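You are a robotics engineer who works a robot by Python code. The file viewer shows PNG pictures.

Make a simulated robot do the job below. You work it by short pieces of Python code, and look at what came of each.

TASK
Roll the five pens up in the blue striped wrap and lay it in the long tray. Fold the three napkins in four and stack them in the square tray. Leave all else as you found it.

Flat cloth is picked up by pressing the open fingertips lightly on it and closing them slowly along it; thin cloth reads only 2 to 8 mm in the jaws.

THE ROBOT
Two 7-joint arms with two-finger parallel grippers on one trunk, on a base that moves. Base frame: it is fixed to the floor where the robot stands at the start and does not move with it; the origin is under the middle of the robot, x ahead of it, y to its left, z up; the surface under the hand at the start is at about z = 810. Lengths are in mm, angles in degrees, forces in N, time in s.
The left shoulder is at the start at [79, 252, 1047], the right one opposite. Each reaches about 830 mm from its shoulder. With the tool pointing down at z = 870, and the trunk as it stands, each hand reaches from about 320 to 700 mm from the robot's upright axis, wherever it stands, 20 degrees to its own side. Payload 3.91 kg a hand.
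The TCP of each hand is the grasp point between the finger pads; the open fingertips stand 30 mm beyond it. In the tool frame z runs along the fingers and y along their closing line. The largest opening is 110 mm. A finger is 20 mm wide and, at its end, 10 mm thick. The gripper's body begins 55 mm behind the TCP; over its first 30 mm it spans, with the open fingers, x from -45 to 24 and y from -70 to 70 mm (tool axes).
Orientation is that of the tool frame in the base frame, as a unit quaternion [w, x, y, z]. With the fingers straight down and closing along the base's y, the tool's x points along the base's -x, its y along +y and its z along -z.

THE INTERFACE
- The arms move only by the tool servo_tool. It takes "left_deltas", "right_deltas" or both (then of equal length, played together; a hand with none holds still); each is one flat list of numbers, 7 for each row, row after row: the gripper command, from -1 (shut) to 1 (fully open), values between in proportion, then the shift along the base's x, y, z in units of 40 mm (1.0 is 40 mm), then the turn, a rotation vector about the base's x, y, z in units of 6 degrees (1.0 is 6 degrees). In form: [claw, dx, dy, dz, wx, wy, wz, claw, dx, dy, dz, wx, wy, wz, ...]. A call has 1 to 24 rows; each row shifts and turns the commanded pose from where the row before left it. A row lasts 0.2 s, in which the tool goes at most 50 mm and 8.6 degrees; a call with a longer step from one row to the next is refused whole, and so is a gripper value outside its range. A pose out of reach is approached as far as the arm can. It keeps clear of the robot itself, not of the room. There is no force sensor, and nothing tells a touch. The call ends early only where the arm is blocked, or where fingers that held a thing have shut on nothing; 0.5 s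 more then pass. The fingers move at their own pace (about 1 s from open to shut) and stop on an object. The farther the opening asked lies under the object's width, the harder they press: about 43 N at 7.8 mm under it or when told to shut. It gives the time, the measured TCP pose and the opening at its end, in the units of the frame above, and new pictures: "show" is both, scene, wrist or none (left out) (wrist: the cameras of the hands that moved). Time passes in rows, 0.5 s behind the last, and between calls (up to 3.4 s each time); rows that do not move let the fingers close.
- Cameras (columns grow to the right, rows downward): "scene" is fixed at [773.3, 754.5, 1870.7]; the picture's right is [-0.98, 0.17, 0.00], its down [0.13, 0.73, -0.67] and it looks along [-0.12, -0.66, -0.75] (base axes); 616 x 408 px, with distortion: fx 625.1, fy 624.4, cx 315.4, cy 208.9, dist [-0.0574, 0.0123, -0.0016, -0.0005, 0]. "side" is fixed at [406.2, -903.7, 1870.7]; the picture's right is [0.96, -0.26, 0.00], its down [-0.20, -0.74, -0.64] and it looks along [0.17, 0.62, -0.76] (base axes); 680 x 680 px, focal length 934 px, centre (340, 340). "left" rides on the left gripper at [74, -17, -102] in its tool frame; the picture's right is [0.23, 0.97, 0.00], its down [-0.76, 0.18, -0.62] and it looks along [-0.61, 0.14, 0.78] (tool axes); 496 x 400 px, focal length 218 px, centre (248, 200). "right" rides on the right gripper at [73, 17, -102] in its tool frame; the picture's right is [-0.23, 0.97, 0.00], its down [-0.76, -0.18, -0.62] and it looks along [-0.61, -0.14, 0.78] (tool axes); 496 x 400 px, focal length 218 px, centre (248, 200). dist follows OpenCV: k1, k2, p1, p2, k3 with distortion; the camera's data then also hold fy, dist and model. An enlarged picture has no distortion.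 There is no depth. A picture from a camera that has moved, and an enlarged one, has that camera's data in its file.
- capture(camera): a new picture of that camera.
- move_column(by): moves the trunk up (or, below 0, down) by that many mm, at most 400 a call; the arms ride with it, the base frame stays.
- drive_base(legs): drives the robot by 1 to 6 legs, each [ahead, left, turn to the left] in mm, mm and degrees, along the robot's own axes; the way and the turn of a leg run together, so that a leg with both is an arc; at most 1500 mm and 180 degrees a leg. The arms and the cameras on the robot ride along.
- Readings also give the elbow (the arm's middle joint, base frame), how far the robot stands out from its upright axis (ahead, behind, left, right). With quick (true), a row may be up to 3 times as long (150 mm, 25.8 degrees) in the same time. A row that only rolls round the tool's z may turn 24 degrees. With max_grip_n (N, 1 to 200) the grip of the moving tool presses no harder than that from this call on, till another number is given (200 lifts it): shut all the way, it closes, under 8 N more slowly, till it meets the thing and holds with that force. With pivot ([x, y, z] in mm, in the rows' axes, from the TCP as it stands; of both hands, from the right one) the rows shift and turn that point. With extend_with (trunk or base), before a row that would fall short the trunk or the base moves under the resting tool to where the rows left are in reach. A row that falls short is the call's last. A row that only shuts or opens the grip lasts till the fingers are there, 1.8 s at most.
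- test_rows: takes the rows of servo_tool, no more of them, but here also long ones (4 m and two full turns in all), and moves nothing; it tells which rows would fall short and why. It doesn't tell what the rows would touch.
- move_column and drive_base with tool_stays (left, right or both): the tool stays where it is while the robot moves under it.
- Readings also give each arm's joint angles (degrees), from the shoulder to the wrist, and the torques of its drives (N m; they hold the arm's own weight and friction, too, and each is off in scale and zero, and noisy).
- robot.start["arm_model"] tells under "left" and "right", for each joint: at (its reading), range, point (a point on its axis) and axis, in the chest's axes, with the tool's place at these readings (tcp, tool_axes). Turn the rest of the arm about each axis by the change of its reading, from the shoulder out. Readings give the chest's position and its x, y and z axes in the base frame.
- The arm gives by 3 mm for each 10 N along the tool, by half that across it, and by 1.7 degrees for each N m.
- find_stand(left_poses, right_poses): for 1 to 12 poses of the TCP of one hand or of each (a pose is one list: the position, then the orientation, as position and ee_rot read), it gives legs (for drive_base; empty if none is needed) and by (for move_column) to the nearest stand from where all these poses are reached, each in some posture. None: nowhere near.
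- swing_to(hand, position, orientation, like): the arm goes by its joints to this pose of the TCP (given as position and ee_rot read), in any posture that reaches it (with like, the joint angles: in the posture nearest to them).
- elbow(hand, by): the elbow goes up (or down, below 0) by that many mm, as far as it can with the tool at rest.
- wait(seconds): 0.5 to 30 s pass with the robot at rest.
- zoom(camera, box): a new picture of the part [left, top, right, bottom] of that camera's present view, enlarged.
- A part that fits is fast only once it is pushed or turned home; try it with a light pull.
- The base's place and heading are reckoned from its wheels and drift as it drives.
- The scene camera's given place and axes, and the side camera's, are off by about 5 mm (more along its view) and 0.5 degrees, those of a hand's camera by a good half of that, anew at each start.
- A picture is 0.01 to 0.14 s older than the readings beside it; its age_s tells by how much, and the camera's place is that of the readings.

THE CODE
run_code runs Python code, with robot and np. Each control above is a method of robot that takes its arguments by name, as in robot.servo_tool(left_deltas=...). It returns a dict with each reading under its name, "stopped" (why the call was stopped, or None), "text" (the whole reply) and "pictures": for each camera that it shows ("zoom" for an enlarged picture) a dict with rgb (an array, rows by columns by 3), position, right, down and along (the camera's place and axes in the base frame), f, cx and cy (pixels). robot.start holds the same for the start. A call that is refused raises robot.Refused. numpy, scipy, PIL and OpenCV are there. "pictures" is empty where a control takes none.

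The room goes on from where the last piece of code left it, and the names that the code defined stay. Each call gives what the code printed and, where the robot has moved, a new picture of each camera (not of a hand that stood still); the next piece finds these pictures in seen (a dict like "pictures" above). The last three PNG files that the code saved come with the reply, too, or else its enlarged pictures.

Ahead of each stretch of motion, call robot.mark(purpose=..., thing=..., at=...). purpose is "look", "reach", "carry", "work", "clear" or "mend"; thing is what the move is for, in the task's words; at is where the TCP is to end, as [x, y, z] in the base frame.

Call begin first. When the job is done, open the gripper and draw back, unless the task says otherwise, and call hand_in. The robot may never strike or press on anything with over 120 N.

Request:
begin()

```text
The code runs in /workdir/runs/start0.
time_s: 0.0
left_position: [347.3, 108.8, 1048.4]
left_ee_rot: [-0.001, 0.002, 1.0, 0.002]
left_opening: 109.9
left_joint angles: [145.5, 32.9, -75.7, 122.8, 120.7, -101.0, 95.2]
left_joint torques: [12.7, -0.92, 6.34, -3.64, -0.05, 0.05, -0.06]
left_elbow: [350.2, 408.2, 1166.1]
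right_position: [358.7, -241.8, 1031.7]
right_ee_rot: [-0.003, -0.001, 1.0, -0.002]
right_opening: 109.9
right_joint angles: [152.4, 58.6, -86.9, 128.9, -59.7, 101.8, -106.1]
right_joint torques: [9.88, -3.3, 6.75, -3.27, 0.04, 0.01, 0.01]
right_elbow: [252.0, -520.0, 1146.0]
trunk travel left (down, up): [-309.0, 206.0]
robot x, y, heading: [-0.5, 1.9, 0.1]
stands out: [430.0, 310.0, 480.0, 580.0]
chest position: [62.4, 0.1, 1058.0]
chest axes: [[0.8373, 0.0, -0.5468], [0.0, 1.0, 0.0], [0.5468, 0.0, 0.8373]]
at 0 s; pictures: scene, right, left, side
```

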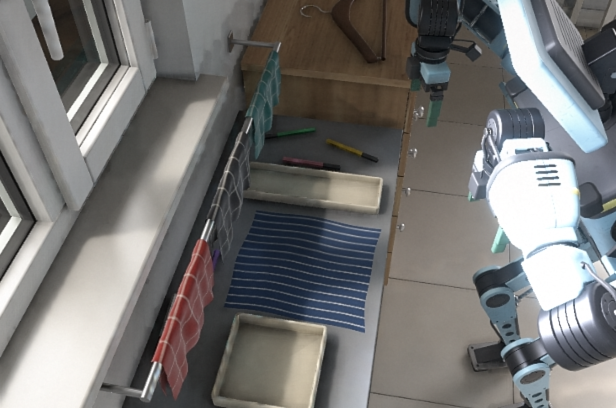

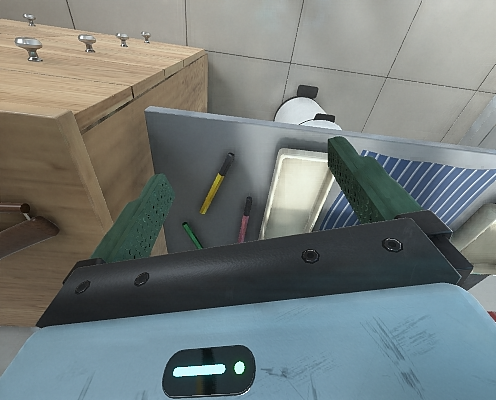

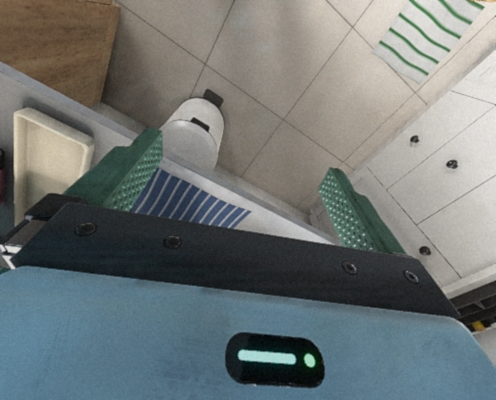

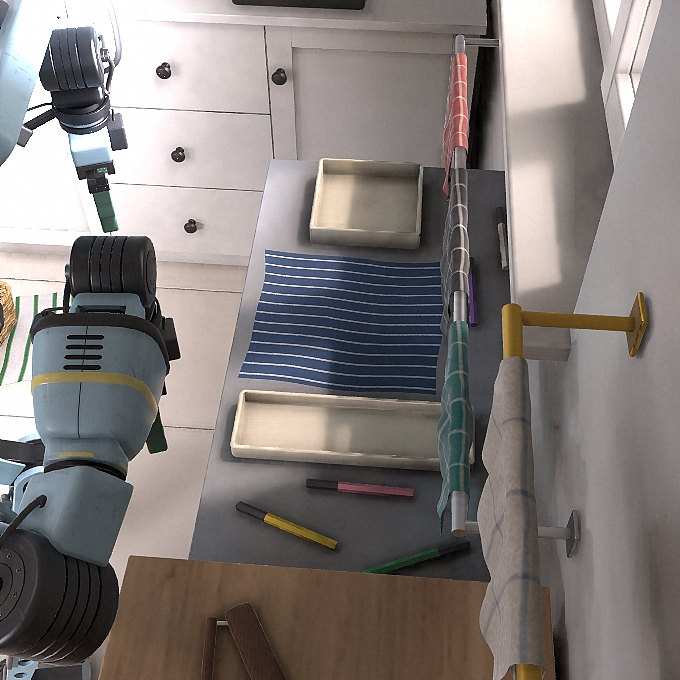

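```python
print(robot.start.keys())
print(robot.start['arm_model'])
for k,v in robot.start['pictures'].items():
    print(k,{a:(b if a!='rgb' else b.shape) for a,b in v.items()})
z=robot.zoom(camera='side',box=[180,130,560,600])
print({a:(b if a!='rgb' else b.shape) for a,b in z['pictures']['zoom'].items()})
z=robot.zoom(camera='scene',box=[110,20,430,408])
print({a:(b if a!='rgb' else b.shape) for a,b in z['pictures']['zoom'].items()})
print(z['text'])
```

```text
dict_keys(['stopped', 'text', 'time_s', 'left_position', 'left_ee_rot', 'left_opening', 'left_joint angles', 'left_joint torques', 'left_elbow', 'right_position', 'right_ee_rot', 'right_opening', 'right_joint angles', 'right_joint torques', 'right_elbow', 'trunk travel left (down, up)', 'robot x, y, heading', 'stands out', 'chest position', 'chest axes', 'pictures', 'arm_model'])
{'left': {'at': [145.48, 32.87, -75.69, 122.82, 120.74, -100.96, 95.17], 'range': [[-66.0, 170.0], [-23.0, 147.0], [-147.0, 147.0], [2.0, 144.0], [-164.0, 164.0], [-115.0, 115.0], [-172.0, 172.0]], 'point': [[20.0, 182.0, 0.0], [20.0, 252.0, 0.0], [67.5, 306.2, 69.1], [181.2, 408.2, 247.5], [177.2, 312.5, 284.8], [139.9, 108.2, 307.1], [169.9, 108.4, 261.0]], 'axis': [[0.0, -1.0, 0.0], [-0.8239, 0.0, 0.5667], [-0.476, -0.5428, -0.692], [0.8744, -0.2076, -0.4386], [0.1787, 0.9781, -0.1068], [-0.8347, 0.0932, -0.5427], [-0.5454, -0.0033, 0.8382]], 'slides': [False, False, False, False, False, False, False], 'tcp': [243.5, 108.8, 147.8], 'tool_axes': [[-0.8382, 0.0031, -0.5454], [0.0008, 1.0, 0.0045], [0.5454, 0.0033, -0.8382]]}, 'right': {'at': [152.35, 58.56, -86.86, 128.93, -59.75, 101.83, -106.1], 'range': [[-66.0, 170.0], [-23.0, 147.0], [-147.0, 147.0], [2.0, 144.0], [-164.0, 164.0], [-115.0, 115.0], [-172.0, 172.0]], 'point': [[20.0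, -182.0, 0.0], [20.0, -252.0, 0.0], [44.2, -337.2, 46.1], [111.0, -520.3, 177.2], [134.7, -437.9, 233.8], [159.3, -241.2, 299.9], [189.1, -241.4, 253.6]], 'axis': [[0.0, -1.0, 0.0], [0.8858, 0.0, -0.464], [0.2421, -0.8531, 0.4621], [-0.9062, -0.0286, 0.4219], [0.1177, 0.9413, 0.3164], [-0.8074, 0.2762, -0.5213], [0.5417, -0.0029, -0.8406]], 'slides': [False, False, False, False, False, False, False], 'tcp': [262.2, -241.8, 140.2], 'tool_axes': [[-0.8406, -0.0012, -0.5417], [0.0006, 1.0, -0.0031], [0.5417, -0.0029, -0.8406]]}}
scene {'position': array([ 773.3,  754.5, 1870.7]), 'right': array([-0.9847,  0.1741,  0.    ]), 'down': array([ 0.1298,  0.7339, -0.6667]), 'along': array([-0.1161, -0.6566, -0.7453]), 'f': 625.1, 'cx': 315.4, 'cy': 208.9, 'fy': 624.4, 'dist': array([-0.0574,  0.0123, -0.0016, -0.0005,  0.    ]), 'model': 'radial', 'age_s': 0.076, 'rgb': (408, 616, 3)}
right {'position': array([ 285.6, -224.2, 1134.6]), 'right': array([ 0.2279,  0.9737, -0.0046]), 'down': array([ 0.7655, -0.1761,  0.6189]), 'along': array([ 0.6018, -0.1446, -0.7854]), 'f': 218.0, 'cx': 248.0, 'cy': 200.0, 'age_s': 0.028, 'rgb': (400, 496, 3)}
left {'position': array([ 274.3,   91.7, 1152.3]), 'right': array([-0.2227,  0.9749,  0.0033]), 'down': array([0.7636, 0.1724, 0.6222]), 'along': array([ 0.606 ,  0.1411, -0.7828]), 'f': 218.0, 'cx': 248.0, 'cy': 200.0, 'age_s': 0.024, 'rgb': (400, 496, 3)}
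side {'position': array([ 406.2, -903.7, 1870.7]), 'right': array([ 0.9644, -0.2645,  0.    ]), 'down': array([-0.2023, -0.7376, -0.6442]), 'along': array([ 0.1704,  0.6212, -0.7649]), 'f': 934.1, 'cx': 340.0, 'cy': 340.0, 'age_s': 0.063, 'rgb': (680, 680, 3)}
{'position': array([ 406.2, -903.7, 1870.7]), 'right': array([ 0.9644, -0.2645,  0.    ]), 'down': array([-0.2023, -0.7376, -0.6442]), 'along': array([ 0.1704,  0.6212, -0.7649]), 'f': 1351.5, 'cx': 296.6, 'cy': 303.8, 'age_s': 0.063, 'rgb': (680, 680, 3)}
{'position': array([ 773.3,  754.5, 1870.7]), 'right': array([-0.9847,  0.1741,  0.    ]), 'down': array([ 0.1298,  0.7339, -0.6667]), 'along': array([-0.1161, -0.6566, -0.7453]), 'f': 653.5, 'cx': 338.8, 'cy': 199.4, 'age_s': 0.076, 'rgb': (411, 616, 3)}
1.05 times; it has an f, cx and cy of its own
at 0 s; pictures: 002_zoom.png, 003_zoom.png
```

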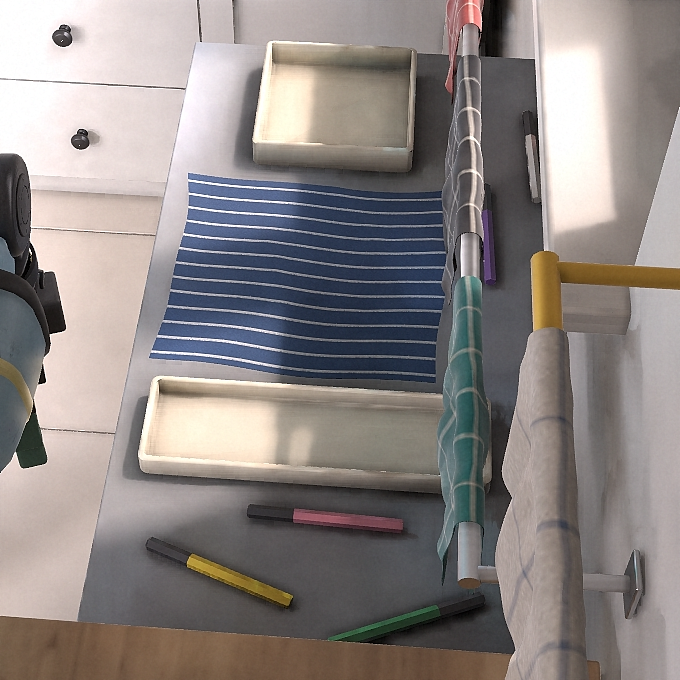

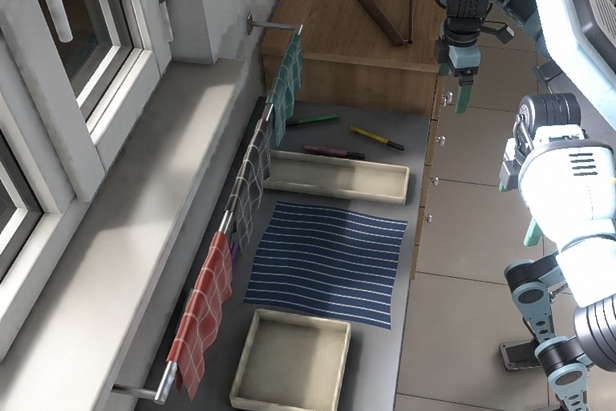

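```python
import cv2, json
from PIL import Image
from scipy.spatial.transform import Rotation as Rot
np.set_printoptions(precision=1,suppress=True,linewidth=150)
def ray(p,u,v):
    if 'dist' in p and p['dist'] is not None:
        K=np.array([[p['f'],0,p['cx']],[0,p.get('fy',p['f']),p['cy']],[0,0,1.]])
        x,y=cv2.undistortPoints(np.array([[[u,v]]],float),K,np.array(p['dist'],float))[0,0]
    else:
        x=(u-p['cx'])/p['f'];y=(v-p['cy'])/p.get('fy',p['f'])
    d=np.array(p['along'])+x*np.array(p['right'])+y*np.array(p['down'])
    return np.array(p['position'],float),d/np.linalg.norm(d)
def onz(p,u,v,z):
    o,d=ray(p,u,v);return o+d*(z-o[2])/d[2]
def proj(p,X):
    X=np.atleast_2d(np.array(X,float))-p['position']
    c=np.stack([X@p['right'],X@p['down'],X@p['along']],1)
    x=c[:,0]/c[:,2];y=c[:,1]/c[:,2]
    if 'dist' in p and p['dist'] is not None:
        k1,k2,p1,p2,k3=p['dist'];r2=x*x+y*y;g=1+k1*r2+k2*r2*r2+k3*r2**3
        x,y=x*g+2*p1*x*y+p2*(r2+2*x*x),y*g+p1*(r2+2*y*y)+2*p2*x*y
    return np.stack([x*p['f']+p['cx'],y*p.get('fy',p['f'])+p['cy']],1)
def tri(*obs):
    A=np.zeros((3,3));b=np.zeros(3);rs=[]
    for p,u,v in obs:
        o,d=ray(p,u,v);M=np.eye(3)-np.outer(d,d);A+=M;b+=M@o;rs.append((o,M))
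    X=np.linalg.solve(A,b)
    return X,[round(float(np.linalg.norm(M@(X-o))),1) for o,M in rs]
def Z(cam,box): return robot.zoom(camera=cam,box=[int(b) for b in box])['pictures']['zoom']
def save(p,name,scale=1):
    im=p['rgb'] if isinstance(p,dict) else p
    if scale!=1: im=cv2.resize(im,None,fx=scale,fy=scale,interpolation=cv2.INTER_CUBIC)
    Image.fromarray(im).save(name)
S0=robot.start['pictures']
zA=Z('side',[190,370,530,710-30]); zB=Z('side',[240,140,520,420]); zC=Z('scene',[200,110,410,250])
save(zA,'a.png');save(zB,'b.png');save(zC,'c.png')
```

```text
at 0 s; pictures: a.png, b.png, c.png
```

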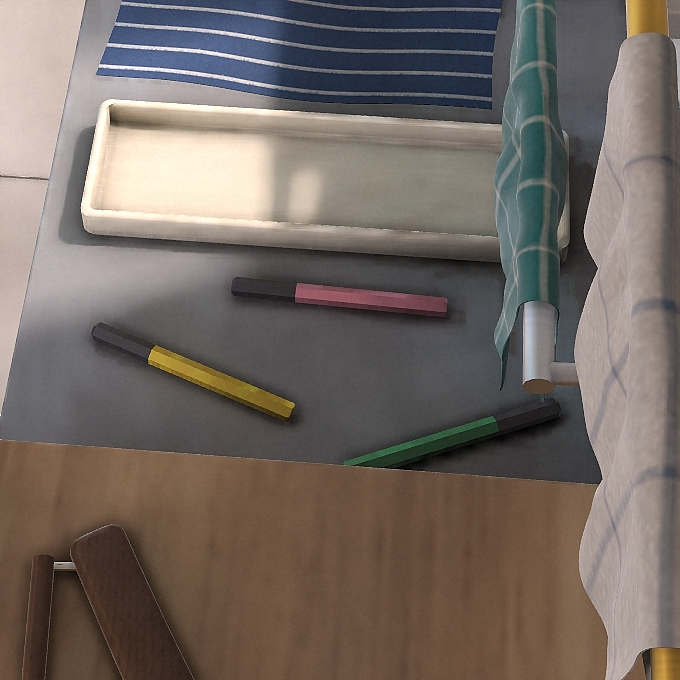

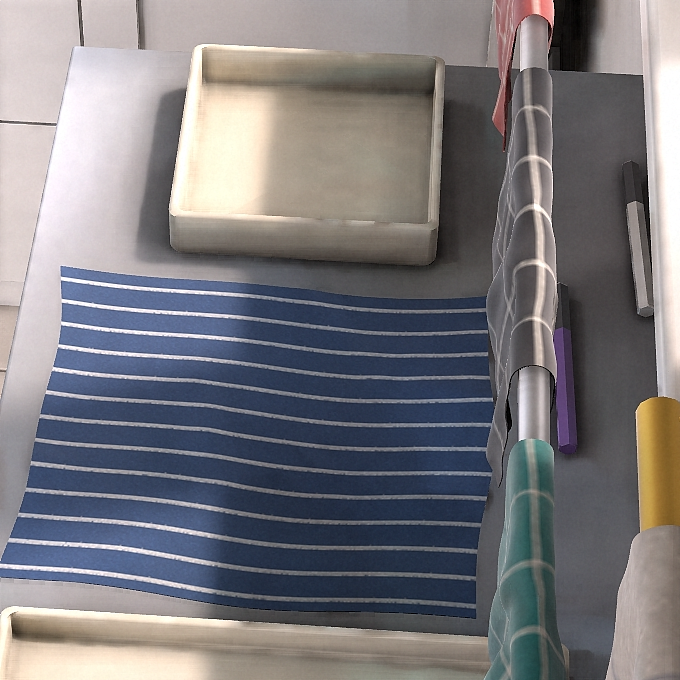

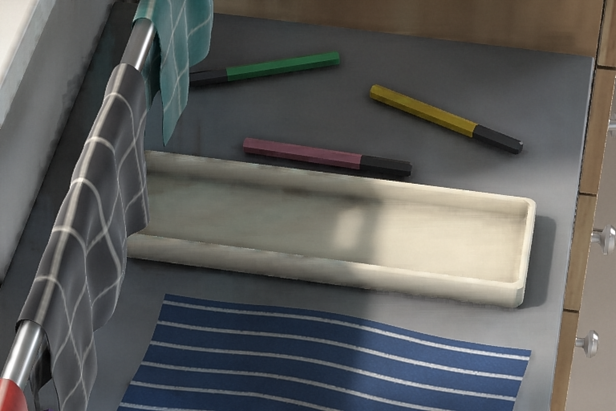

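```python
zD=Z('scene',[90,200,400,408]); zE=Z('scene',[120,20,400,207]); zF=Z('side',[370,20,590,240])
save(zD,'a.png',1.6);save(zE,'b.png',1.6);save(zF,'c.png')
for n,a,b in [('yel cap',(zA,95,333),(zC,520,146)),('yel tip',(zA,293,411),(zC,372,92)),('pink cap',(zA,233,286),(zC,410,168)),('pink end',(zA,447,307),(zC,245,146)),('wrap nr',(zB,0,577),(zC,531,350)),('wrap nr',(zA,96,75),(zC,531,350)),('wrap fr',(zA,491,109),(zC,165,294)),('green joint',(zA,496,424),(zC,226,74))]:
    print(n,tri(a,b))
```

```text
yel cap (array([ 438.5, -290.8,  832. ]), [1.4, 1.4])
yel tip (array([ 545.4, -376.6,  832.1]), [0.9, 0.9])
pink cap (array([ 531.8, -280.9,  832.3]), [0.5, 0.5])
pink end (array([ 659.9, -331.4,  830.9]), [0.7, 0.7])
wrap nr (array([481.8, -83.1, 824.7]), [2.5, 2.5])
wrap nr (array([480.5, -82.8, 824.9]), [1.1, 1.1])
wrap fr (array([ 741.7, -185.6,  825. ]), [0.3, 0.3])
green joint (array([ 663.1, -418.7,  833.6]), [0.0, 0.0])
at 0 s; pictures: a.png, b.png, c.png
```

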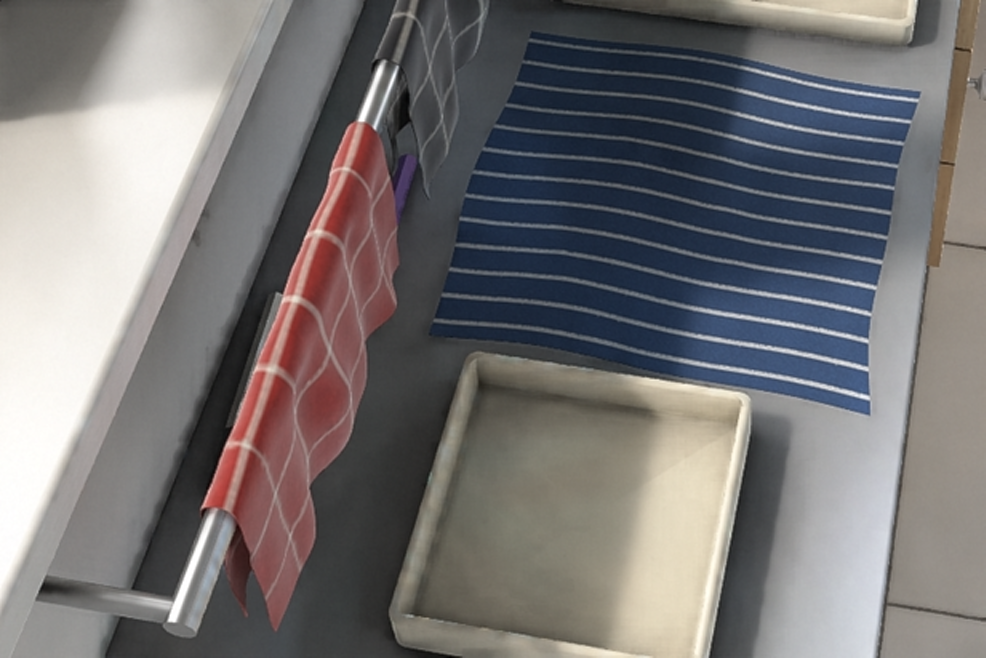

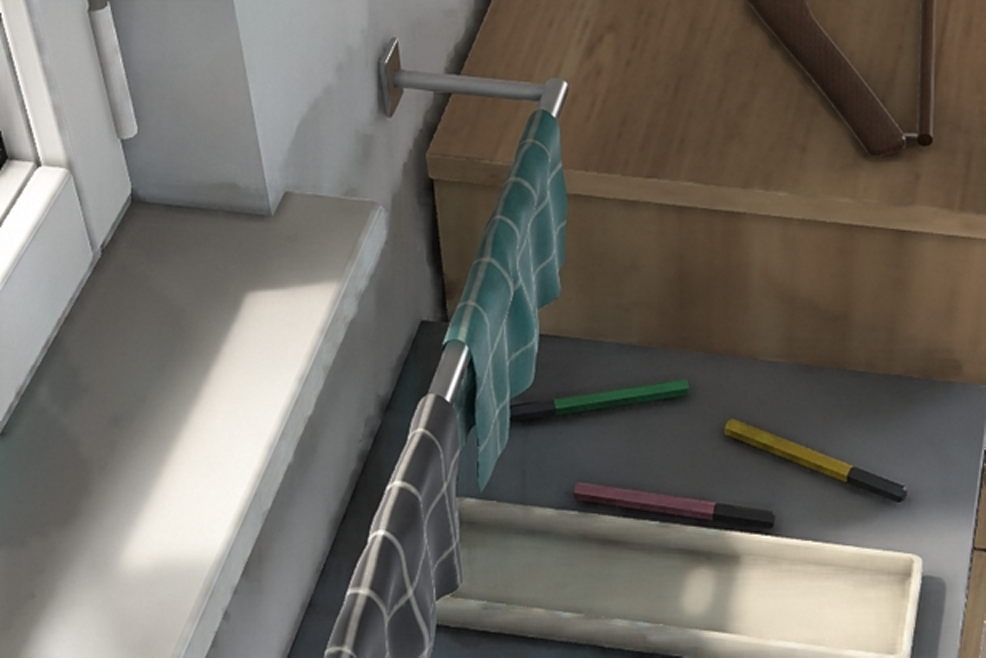

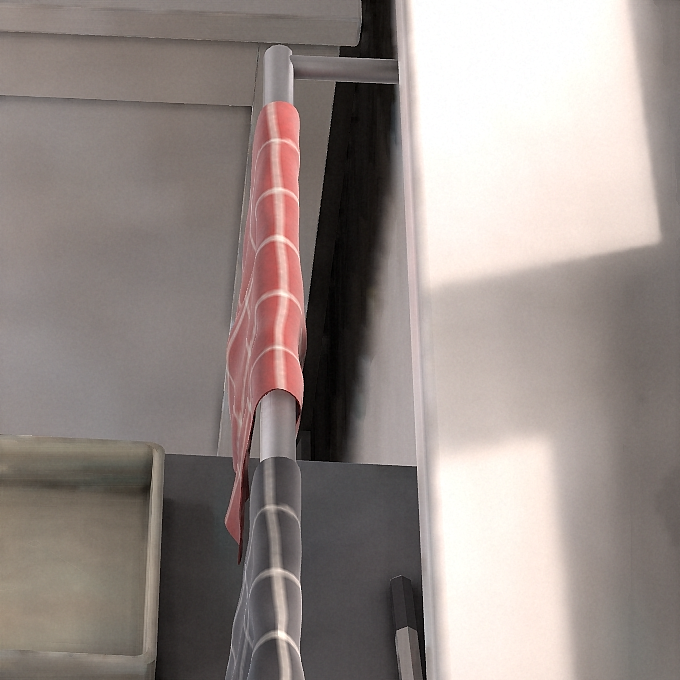

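```python
sd=S0['side'];sc=S0['scene'];k=1/1.6
def D(u,v): return (zD,u*k-0.19,v*k-0.19)
def E(u,v): return (zE,u*k-0.19,v*k-0.19)
pts={}
for n,a,b in [
 ('rail left end',(zF,278,50),D(181,629)),
 ('rail right end',(zA,538,386),E(557,84)),
 ('red L top',(zF,278,103),D(218,508)),
 ('red R top',(zF,278,389),D(360,123)),
 ('grey L top',(zF,277,458),D(388,61)),
 ('grey R top',(zB,536,366),E(433,394)),
 ('green L top',(zB,535,439),E(456,341)),
 ('green R top',(zA,540,301),E(546,111)),
 ('green R front low',(zA,501,390),E(559,297)),
 ('grey R front low',(zB,500,487),E(461,588)),
 ('red R front low',(zF,240,560),D(394,318)),
 ('wrap near L',(zB,61,266),D(870,414)),
 ('wrap far L',(zB,487,297),D(430,335)),
 ('wrap far R',(zB,475,617),D(530,32)),
 ('wrap near R',(zB,0,577),D(920,92)),
 ('sq near R top',(zB,171,213),D(748,395)),
 ('sq far R top',(zB,437,228),D(470,353)),
 ('sq far L top',(zB,443,58),D(391,612)),
 ('long near L top',(zA,103,101),(zC,523,287)),
 ('long near R top',(zA,83,212),(zC,535,200)),
 ('purple near end',(zB,568,449),D(409,158)),
 ('white end',(zB,646,310),D(279,297)),
 ]:
    pts[n]=tri(a,b)[0];print(n,tri(a,b))
for n,p,u,v in [('tbl nearL',zB,74,46),('tbl near',zA,0,430),('tbl near2',zC,594,57),('tbl farR',)+E(422,321),('tbl far L',zB,640,75),('sq near L',zB,195,45)]:
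    print(n,onz(p,u,v,824))
```

```text
rail left end (array([ 944.8,  336.2, 1038.1]), [1.1, 1.1])
rail right end (array([ 639. , -502.8, 1043.1]), [1.0, 1.0])
red L top (array([ 925.7,  282.2, 1044. ]), [0.1, 0.1])
red R top (array([ 846.7,   63.7, 1046.5]), [1.2, 1.2])
grey L top (array([ 829.6,   19.9, 1045. ]), [0.4, 0.4])
grey R top (array([ 751.5, -198.8, 1047.6]), [1.0, 1.0])
green L top (array([ 734.1, -243.9, 1047.3]), [0.6, 0.6])
green R top (array([ 652.8, -461.7, 1051.1]), [0.3, 0.3])
green R front low (array([ 652.8, -438. ,  915.9]), [0.4, 0.4])
grey R front low (array([ 751.7, -168.9,  919.1]), [2.1, 2.1])
red R front low (array([850.5, 100. , 911.7]), [2.2, 2.2])
wrap near L (array([573.2, 161.1, 823.1]), [1.0, 1.0])
wrap far L (array([833.8,  58.2, 824.7]), [0.3, 0.3])
wrap far R (array([ 742.2, -185.2,  825.5]), [0.6, 0.6])
wrap near R (array([482.1, -83. , 824.5]), [2.3, 2.3])
sq near R top (array([648. , 155.2, 857.2]), [0.2, 0.2])
sq far R top (array([809.6,  96.5, 856.8]), [0.9, 0.9])
sq far L top (array([867.5, 256.1, 858. ]), [0.8, 0.8])
long near L top (array([ 478.5, -124.8,  848.8]), [1.5, 1.5])
long near R top (array([ 447.7, -211.2,  850.1]), [1.7, 1.7])
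purple near end (array([836.5, -82.3, 829.5]), [0.1, 0.1])
white end (array([926.4,  15.8, 829.3]), [0.3, 0.3])
tbl nearL [631.6 378.2 824. ]
tbl near [ 370.6 -337.6  824. ]
tbl near2 [ 344.7 -396.   824. ]
tbl farR [ 746.9 -542.6  824. ]
tbl far L [1013.   240.1  824. ]
sq near L [716.  356.2 824. ]
at 0 s; pictures: none, as the robot has not moved
```

```python
zR=Z('right',[130,70,380,272]); zL=Z('left',[0,70,270,288]); zG=Z('scene',[360,200,616,408])
save(zR,'a.png',2);save(zL,'b.png',2);save(zG,'c.png',1.5)
```

```text
at 0 s; pictures: a.png, b.png, c.png
```

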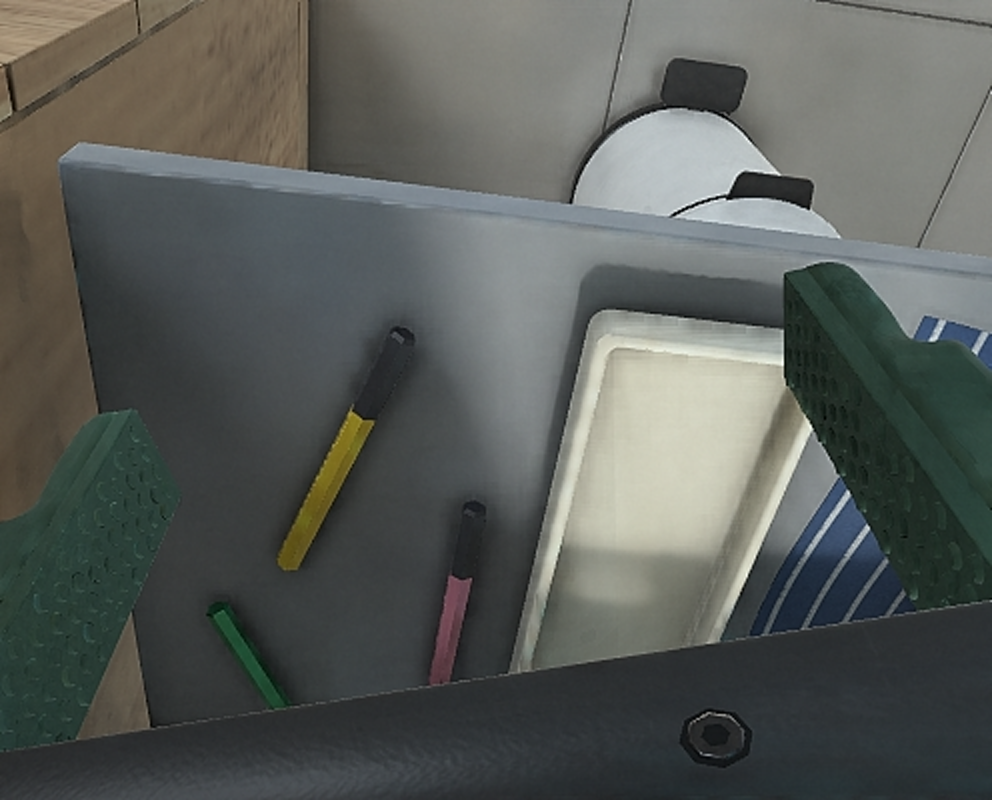

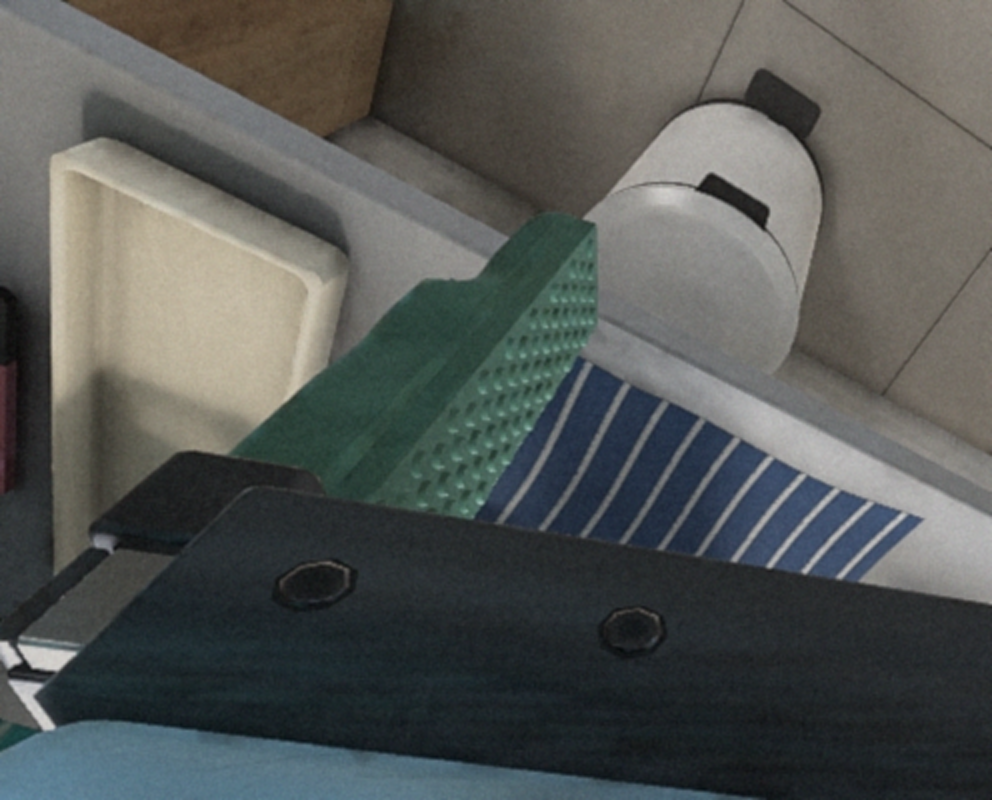

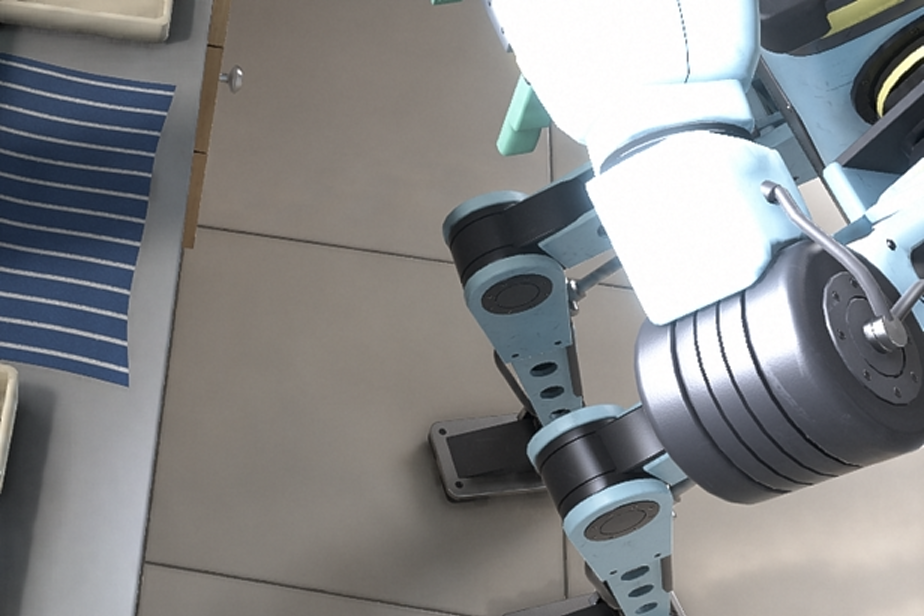

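```python
def H(p,u,v,s=2): return (p,(u+.5)/s-.5,(v+.5)/s-.5)
A=np.radians(20.03)
Ru=np.array([[np.cos(A),-np.sin(A),0],[np.sin(A),np.cos(A),0],[0,0,1]])  # rows: u,v,z in base
def T(X): return Ru@np.array(X,float)
def B(t): return Ru.T@np.array(t,float)
def pt(n,*o):
    X,r=tri(*o);print(n,X,'uv',T(X),r);return X
pt('wrap nearR hands',H(zR,923,316),H(zL,580,357))
pt('wrap nearR fixed',(zB,0,577),D(920,92))
pt('wrap nearR all',H(zR,923,316),H(zL,580,357),(zB,0,577),D(920,92))
pt('tray corner hands',H(zR,601,342),H(zL,54,158))
pt('pink joint hands',H(zR,460,577),H(zL,3,365))
pt('wrap nearL',H(zL,922,519),(zB,61,266),D(870,414))
pt('yel joint',H(zR,362,416),(zA,151,355),(zC,474,130))
pt('yel joint R+side',H(zR,362,416),(zA,151,355))
pt('yel joint fixed',(zC,474,130),(zA,151,355))
pt('green end',H(zR,217,608),(zC,338,57))
pt('bin pedal',H(zR,705,85),H(zL,783,103))
print('table corner',T(onz(*H(zR,61,162),820)))
zH=Z('scene',[120,20,330,160]);zI=Z('side',[480,270,680,470]);zJ=Z('scene',[380,0,520,140])
save(zH,'a.png',1.5);save(zI,'b.png');save(zJ,'c.png',1.5)
```

```text
wrap nearR hands [535.8 -44.1 734.1] uv [518.5 142.1 734.1] [13.6, 13.6]
wrap nearR fixed [482.1 -83.  824.5] uv [481.4  87.1 824.5] [2.3, 2.3]
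wrap nearR all [488.1 -61.8 809. ] uv [479.7 109.1 809. ] [19.1, 43.3, 8.0, 27.1]
tray corner hands [ 444.2 -210.9  831. ] uv [489.6 -46.  831. ] [2.2, 2.2]
pink joint hands [ 570.7 -297.2  809.5] uv [638.  -83.8 809.5] [1.4, 1.4]
wrap nearL [570.4 163.2 817.2] uv [480.  348.7 817.2] [7.5, 5.1, 4.7]
yel joint [ 467.5 -315.   827.2] uv [ 547.1 -135.8  827.2] [6.8, 3.8, 4.6]
yel joint R+side [ 467.8 -312.3  820.7] uv [ 546.5 -133.2  820.7] [4.2, 4.2]
yel joint fixed [ 470.4 -315.8  832.1] uv [ 550.1 -135.6  832.1] [0.3, 0.3]
green end [ 561.6 -427.2  821.5] uv [ 673.9 -209.   821.5] [7.2, 7.2]
bin pedal [575.7  -9.1  11.3] uv [544.  188.6  11.3] [0.2, 0.2]
table corner [ 452.1 -245.8  820. ]
at 0 s; pictures: a.png, b.png, c.png
```

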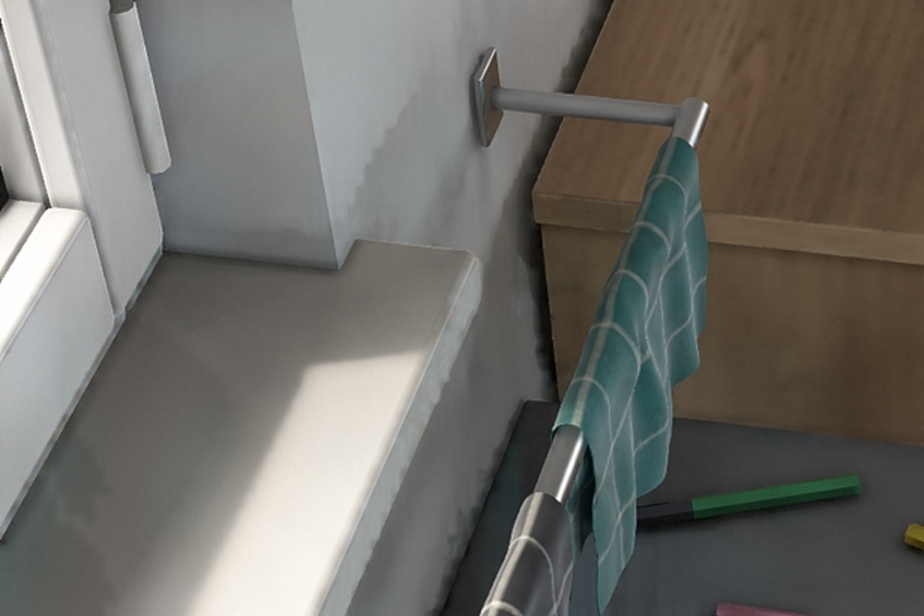

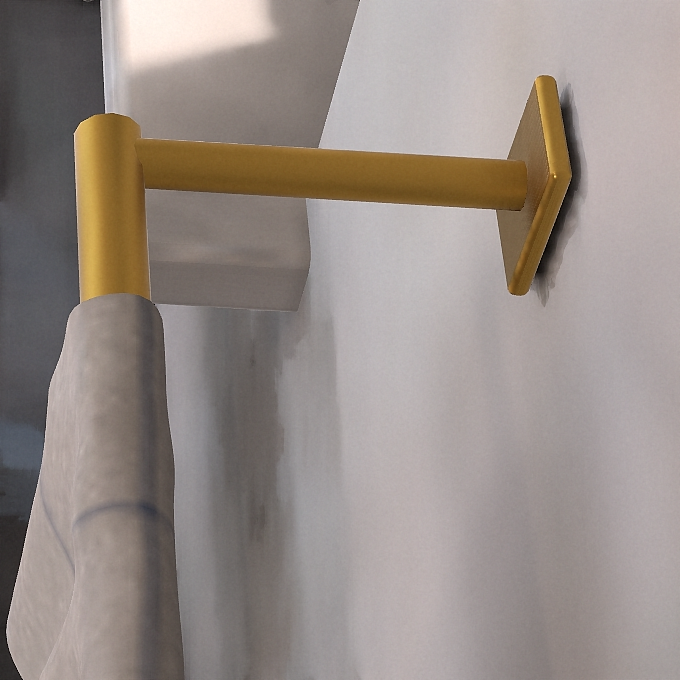

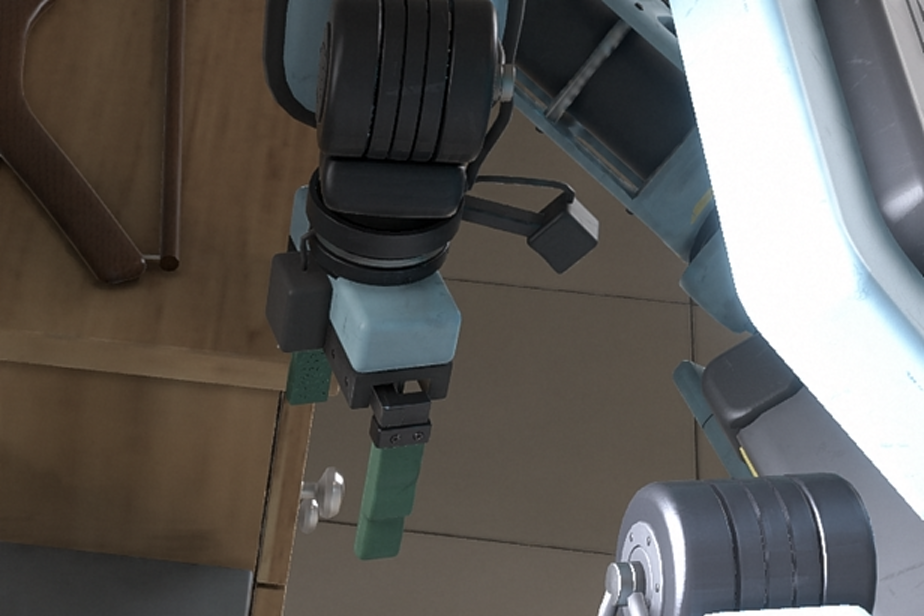

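```python
zK=Z('side',[40,130,170,260]);zM=Z('side',[100,380,230,510]);zN=Z('side',[440,190,580,330]);zO=Z('scene',[450,200,560,274])
im=np.hstack([zK['rgb'],zM['rgb']]);save(im,'a.png');save(zN,'b.png');save(zO,'c.png')
pt('chest corner',(sd,129.5,556),H(zJ,322,356,1.5))
pt('chest far corner',(sd,551,588),H(zH,533,193,1.5))
pt('sill corner wall',(zI,310,268),H(zH,357,240,1.5))
pt('bracket',(sd,571,533),H(zH,494,98,1.5))
print('sill front',T(onz(*H(zH,475,256,1.5),1050)))
for n,u,v in [('white R',646,310),('white L',630,165),('purple R',568,449),('purple L',562,286)]:
    print(n,T(onz(zB,u,v,831)))
```

```text
chest corner [ 316.6 -401.6  969.7] uv [ 435.  -268.8  969.7] [2.8, 2.8]
chest far corner [ 729.6 -550.1  965.6] uv [ 873.9 -266.9  965.6] [0.1, 0.1]
sill corner wall [ 820.7 -347.4 1089.2] uv [ 890.   -45.3 1089.2] [1.6, 1.6]
bracket [ 745.4 -531.2 1041.4] uv [ 882.3 -243.8 1041.4] [0.2, 0.2]
sill front [ 851.1  -94.4 1050. ]
white R [865.  330.6 831. ]
white L [858.6 468.5 831. ]
purple R [814.  207.9 831. ]
purple L [811.6 348.  831. ]
at 0 s; pictures: a.png, b.png, c.png
```

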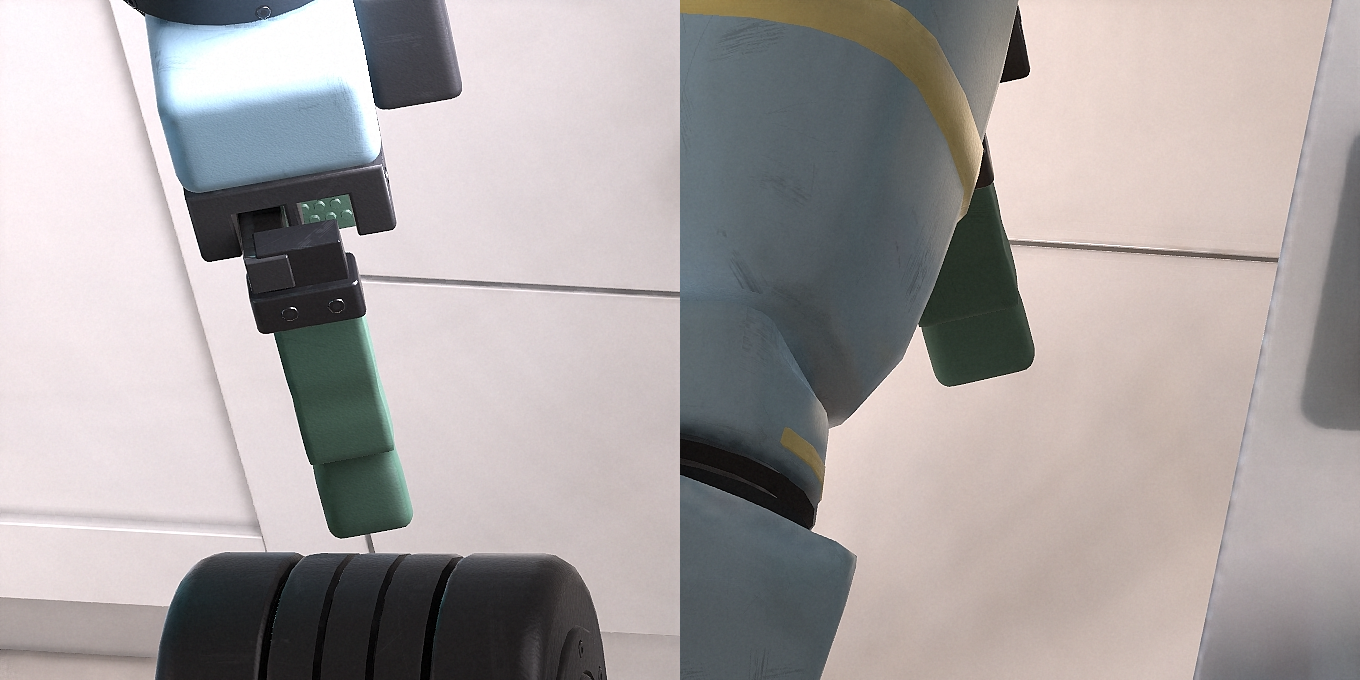

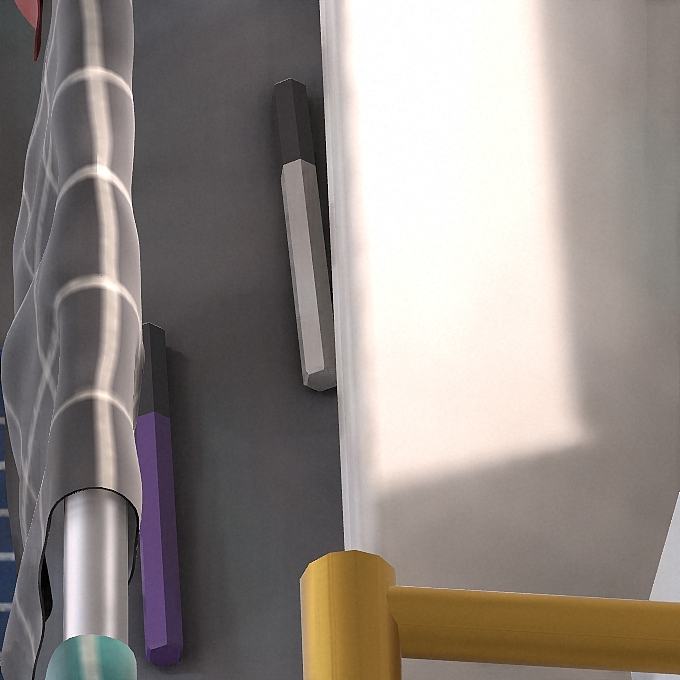

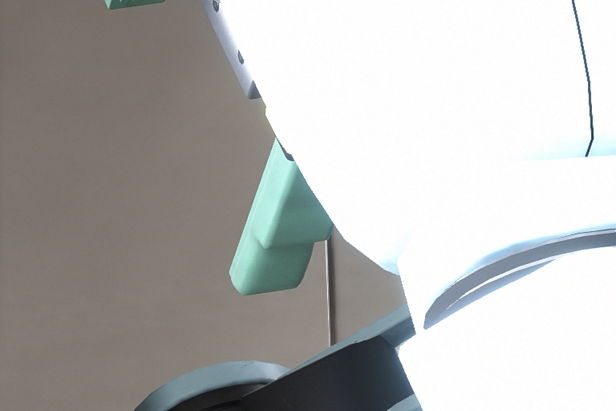

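```python
from scipy.optimize import least_squares
def q2R(q): return Rot.from_quat([q[1],q[2],q[3],q[0]]).as_matrix()
def R2q(R):
    x,y,z,w=Rot.from_matrix(R).as_quat();return [float(w),float(x),float(y),float(z)]
def pose(r,h): return np.array(r[h+'_position'],float),q2R(r[h+'_ee_rot'])
def toolpt(r,h,p):
    P,R=pose(r,h);return P+R@np.array(p,float)
s0=robot.start
for n,p,X,uv in [('L side',zK,toolpt(s0,'left',[0,-65,30]),(371,532)),('R side',zM,toolpt(s0,'right',[0,-65,30]),(309,378)),('R scene',zJ,toolpt(s0,'right',[0,65,30]),(376.5/1.5,558/1.5)),('L scene',zO,toolpt(s0,'left',[0,65,30]),(270,291))]:
    d=proj(p,X)[0]-uv; dist=(X-p['position'])@p['along']
    print(n,proj(p,X)[0],uv,'mm',d*dist/p['f'])
AM=s0['arm_model']
def fk(h,q):
    m=AM[h];R=np.eye(3);t=np.zeros(3);pts=[];axs=[]
    for i in range(7):
        a=np.array(m['axis'][i]);p=np.array(m['point'][i])
        pts.append(R@p+t);axs.append(R@a)
        Ri=Rot.from_rotvec(a/np.linalg.norm(a)*np.radians(q[i]-m['at'][i])).as_matrix()
        t=R@(p-Ri@p)+t;R=R@Ri
    return R@np.array(m['tcp'])+t,R@np.array(m['tool_axes']).T,pts,axs
def chest(r): return np.array(r['chest position'],float),np.array(r['chest axes'],float).T
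cp,cR=chest(s0)
for h in ['left','right']:
    P,R,pp,_=fk(h,AM[h]['at']);print(cp+cR@P,[cp+cR@x for x in pp])
    P,R,pp,_=fk(h,[0]*7);print('zero',P,pp,R)
```

```text
L side [347.3 551.5] (371, 532) mm [-6.   4.9]
R side [286.3 404.9] (309, 378) mm [-4.8  5.6]
R scene [255.8 392.1] (251.0, 372.0) mm [ 3.5 14.6]
L scene [283.7 327.4] (270, 291) mm [ 4.2 11.3]
[ 347.1  108.9 1048.6] [array([  79.1,  182.1, 1047.1]), array([  79.1,  252.1, 1047.1]), array([ 156.7,  306.3, 1078.9]), array([ 349.5,  408.3, 1166.2]), array([ 366.5,  312.6, 1199.6]), array([ 347.5,  108.3, 1238.6]), array([ 347.4,  108.5, 1183.6])]
zero [  19.9  252.1 -830. ] [array([ 20., 182.,   0.]), array([ 20., 252.,   0.]), array([ 20. , 252. , -99.8]), array([  50. ,  252. , -332.8]), array([  20. ,  252. , -431.1]), array([  20. ,  252.1, -639.9]), array([  20. ,  252.1, -695. ])] [[-1. -0. -0.]
 [-0.  1.  0.]
 [ 0.  0. -1.]]
[ 358.6 -241.7 1032. ] [array([  79.1, -181.9, 1047.1]), array([  79.1, -251.9, 1047.1]), array([ 124.6, -337.1, 1072.4]), array([ 252.2, -520.2, 1145.7]), array([ 303. , -437.8, 1180.1]), array([ 359.8, -241.1, 1222. ]), array([ 359.4, -241.3, 1166.9])]
zero [  20.1 -252.  -830. ] [array([  20., -182.,    0.]), array([  20., -252.,    0.]), array([  20. , -252. ,  -99.8]), array([  50. , -252. , -332.8]), array([  20. , -252.1, -431.1]), array([  20., -252., -640.]), array([  20.1, -252. , -695.1])] [[-1.  0. -0.]
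 [ 0.  1.  0.]
 [ 0.  0. -1.]]
at 0 s; pictures: none, as the robot has not moved
```

```python
def ori(al,th,lean=0,roll=0):
    # table frame: azimuth al (deg, from +u to +v), tilt th forward from vertical, lean about the forward axis (tip toward +left), roll about tool z
    R0=np.array([[-1,0,0],[0,1,0],[0,0,-1.]])
    return Rot.from_euler('z',al,degrees=True).as_matrix()@Rot.from_euler('x',lean,degrees=True).as_matrix()@Rot.from_euler('y',-th,degrees=True).as_matrix()@R0@Rot.from_euler('z',roll,degrees=True).as_matrix()
LIM={h:np.array(AM[h]['range']) for h in AM}
def ik(h,Pc,Rc,q0,w=0.02,qp=None):
    lo,hi=LIM[h].T;qp=np.array(q0 if qp is None else qp,float)
    def f(q):
        P,R,_,_=fk(h,q)
        m=(2*(q-lo)/(hi-lo)-1)
        return np.r_[P-Pc,Rot.from_matrix(R@Rc.T).as_rotvec()*300,w*(q-qp),1.5*m**6]
    s=least_squares(f,np.clip(q0,lo+1,hi-1),bounds=(lo,hi),max_nfev=60)
    return s.x,np.linalg.norm(s.fun[:6])
def chk(h,tip,R,u0,v0,dz=0,q0=None):
    P=np.array(tip,float)-30*R[:,2]-[u0,v0,dz]
    q,e=ik(h,cR.T@(P-cp),cR.T@R,AM[h]['at'] if q0 is None else q0)
    el=cp+cR@fk(h,q)[2][3]+[u0,v0,dz]
    return q.round(),round(e,1),el.round()
keys=[('yel','right',[520,-127,810],ori(-19,0)),('pink','right',[606,-82,810],ori(0,0)),('green','right',[715,-190,812],ori(18,20,-8)),
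('place','right',[570,143,810],ori(90,0)),('place g','right',[570,224,810],ori(90,20)),('purple','right',[813,285,817],ori(55,47)),('white','right',[875,345,820],ori(25,50)),('placeW','right',[570,143,830],ori(90,50)),
('edgeR','right',[495,120,808],ori(0,0)),('edgeL','left',[495,310,808],ori(0,0)),('farR','right',[750,120,812],ori(0,30)),('farL','left',[750,310,812],ori(0,30)),
('roll','right',[570,213,810],ori(90,0)),('rollL','left',[570,213,810],ori(-90,0)),('tray','right',[650,0,815],ori(0,0)),('trayL','left',[650,0,815],ori(0,0)),
('redR','right',[765,365,915],ori(40,62)),('redL','left',[765,566,915],ori(-40,62)),('greenL','left',[770,5,985],ori(-45,75)),('sq','left',[640,450,815],ori(0,0)),('sqR','right',[640,450,815],ori(90,0))]
for n,h,t,R in keys: print(n,h,*chk(h,t,R,150,215))
```

```text
yel right [ 131.   80. -102.  134.  -92.   86. -106.] 0.0 [ 318. -359. 1053.]
pink right [ 130.   62. -102.  118.  -90.   84. -124.] 0.0 [ 410. -318. 1063.]
green right [ 131.   70. -105.  106. -104.   66. -159.] 0.0 [ 370. -340. 1059.]
place right [ 132.   25. -103.  121.  -90.   79. -172.] 26.5 [ 540. -152. 1089.]
place g right [ 138.   22. -112.  119.  -90.   50. -172.] 18.9 [ 540. -138. 1119.]
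purple right [ 123.   16. -104.   79.  -99.   30. -165.] 0.0 [ 558.  -98. 1040.]
white right [ 122.   -5. -107.   58. -126.   41. -117.] 0.0 [ 558.   23. 1035.]
placeW right [ 156.   38. -147.  125. -164.  -13. -114.] 12.6 [ 473. -228. 1172.]
edgeR right [129.  31. -99. 133. -91.  82. -78.] 0.0 [ 528. -184. 1071.]
edgeL left [126.  31. -96. 133.  88. -85. 102.] 0.0 [ 528.  615. 1057.]
farR right [ 127.   28. -103.  104. -119.   73.  -96.] 0.0 [ 537. -165. 1063.]
farL left [ 126.   28. -101.  104.   60.  -74.   83.] 0.0 [ 537.  596. 1057.]
roll right [ 127.   15.  -97.  111.  -90.   83. -172.] 15.3 [ 558.  -92. 1065.]
rollL left [127.  14. -96. 108.  91. -84.   4.] 0.0 [ 559.  520. 1063.]
tray right [ 130.   46. -101.  109.  -87.   83. -118.] 0.0 [ 481. -255. 1072.]
trayL left [121. -23. -90.  50.  88. -87.  73.] 21.7 [ 524.  309. 1039.]
redR right [ 124.    9.  -96.   95. -147.   49. -109.] 0.0 [ 562.  -62. 1048.]
redL left [106.  78. -75. 102. 115. -31. -33.] 0.0 [ 323.  787. 1026.]
greenL left [123.   4. -91.  89.  22. -42.  74.] 0.0 [ 563.  459. 1047.]
sq left [126.  50. -96. 111.  91. -86.  61.] 0.0 [ 465.  703. 1057.]
sqR right [ 127.  -21.  -98.   68.  -90.   79. -172.] 82.0 [ 528.  111. 1065.]
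at 0 s; pictures: none, as the robot has not moved
```

```python
robot.mark(purpose='reach',thing='the table with the pens and the wrap',at=[535,-200,1032])
r=robot.drive_base(legs=[[184,186,-20]])
print(r['text'])
```

```text
time_s: 2.3
left_position: [570.3, 124.3, 1048.7]
left_ee_rot: [-0.001, 0.179, 0.984, 0.002]
left_opening: 109.9
left_joint angles: [145.5, 32.9, -75.7, 122.8, 120.7, -101.0, 95.2]
left_joint torques: [13.05, -1.14, 6.2, -3.67, -0.13, 0.08, 0.03]
left_elbow: [678.0, 404.1, 1165.9]
right_position: [458.9, -208.2, 1031.9]
right_ee_rot: [-0.003, 0.177, 0.984, 0.0]
right_opening: 109.9
right_joint angles: [152.4, 58.6, -86.9, 128.9, -59.7, 101.8, -106.1]
right_joint torques: [9.91, -3.29, 6.73, -3.13, 0.03, -0.08, 0.03]
right_elbow: [262.9, -432.0, 1145.9]
trunk travel left (down, up): [-309.0, 206.0]
robot x, y, heading: [206.0, 144.2, -20.4]
stands out: [430.0, 320.0, 480.0, 580.0]
chest position: [265.5, 121.5, 1057.9]
chest axes: [[0.785, -0.2918, -0.5464], [0.3488, 0.9372, 0.0006], [0.5119, -0.191, 0.8375]]
at 2 s; pictures: scene, right, left, side
```

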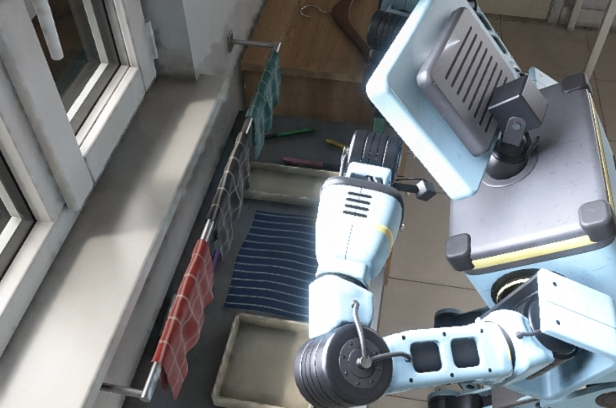

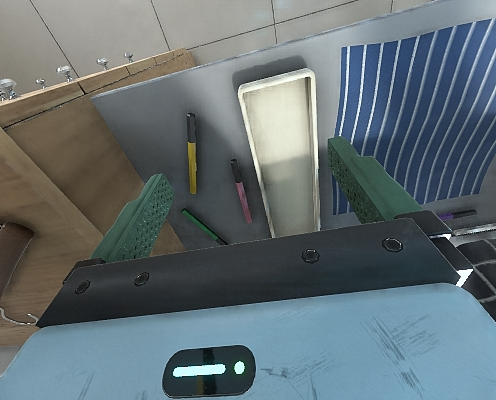

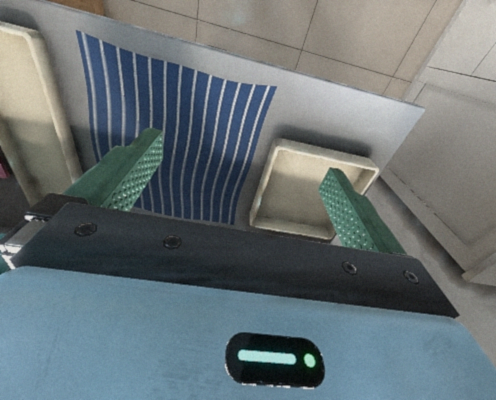

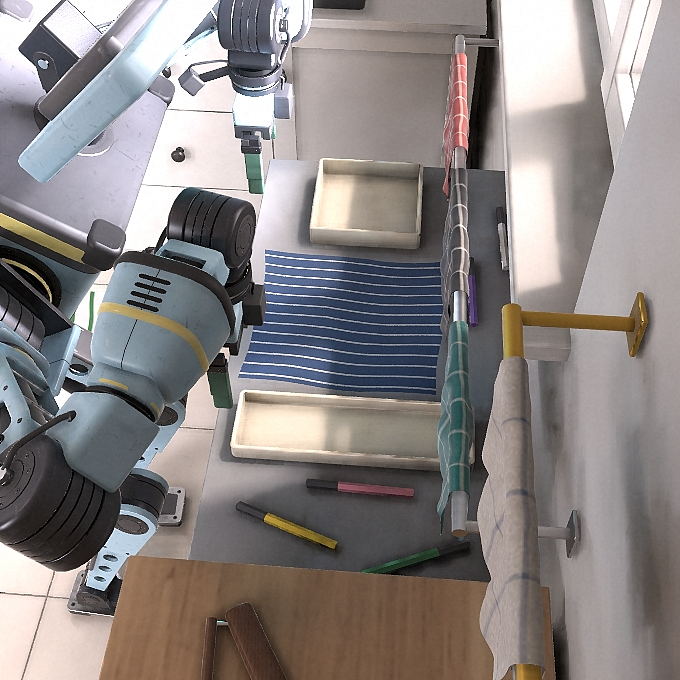

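```python
s1=r
z1=Z('right',[150,50,370,227]); z2=Z('right',[300,0,496,240]); z3=Z('left',[60,10,390,276])
save(z1,'a.png',2);save(z2,'b.png',2);save(z3,'c.png',2)
```

```text
at 2 s; pictures: a.png, b.png, c.png
```

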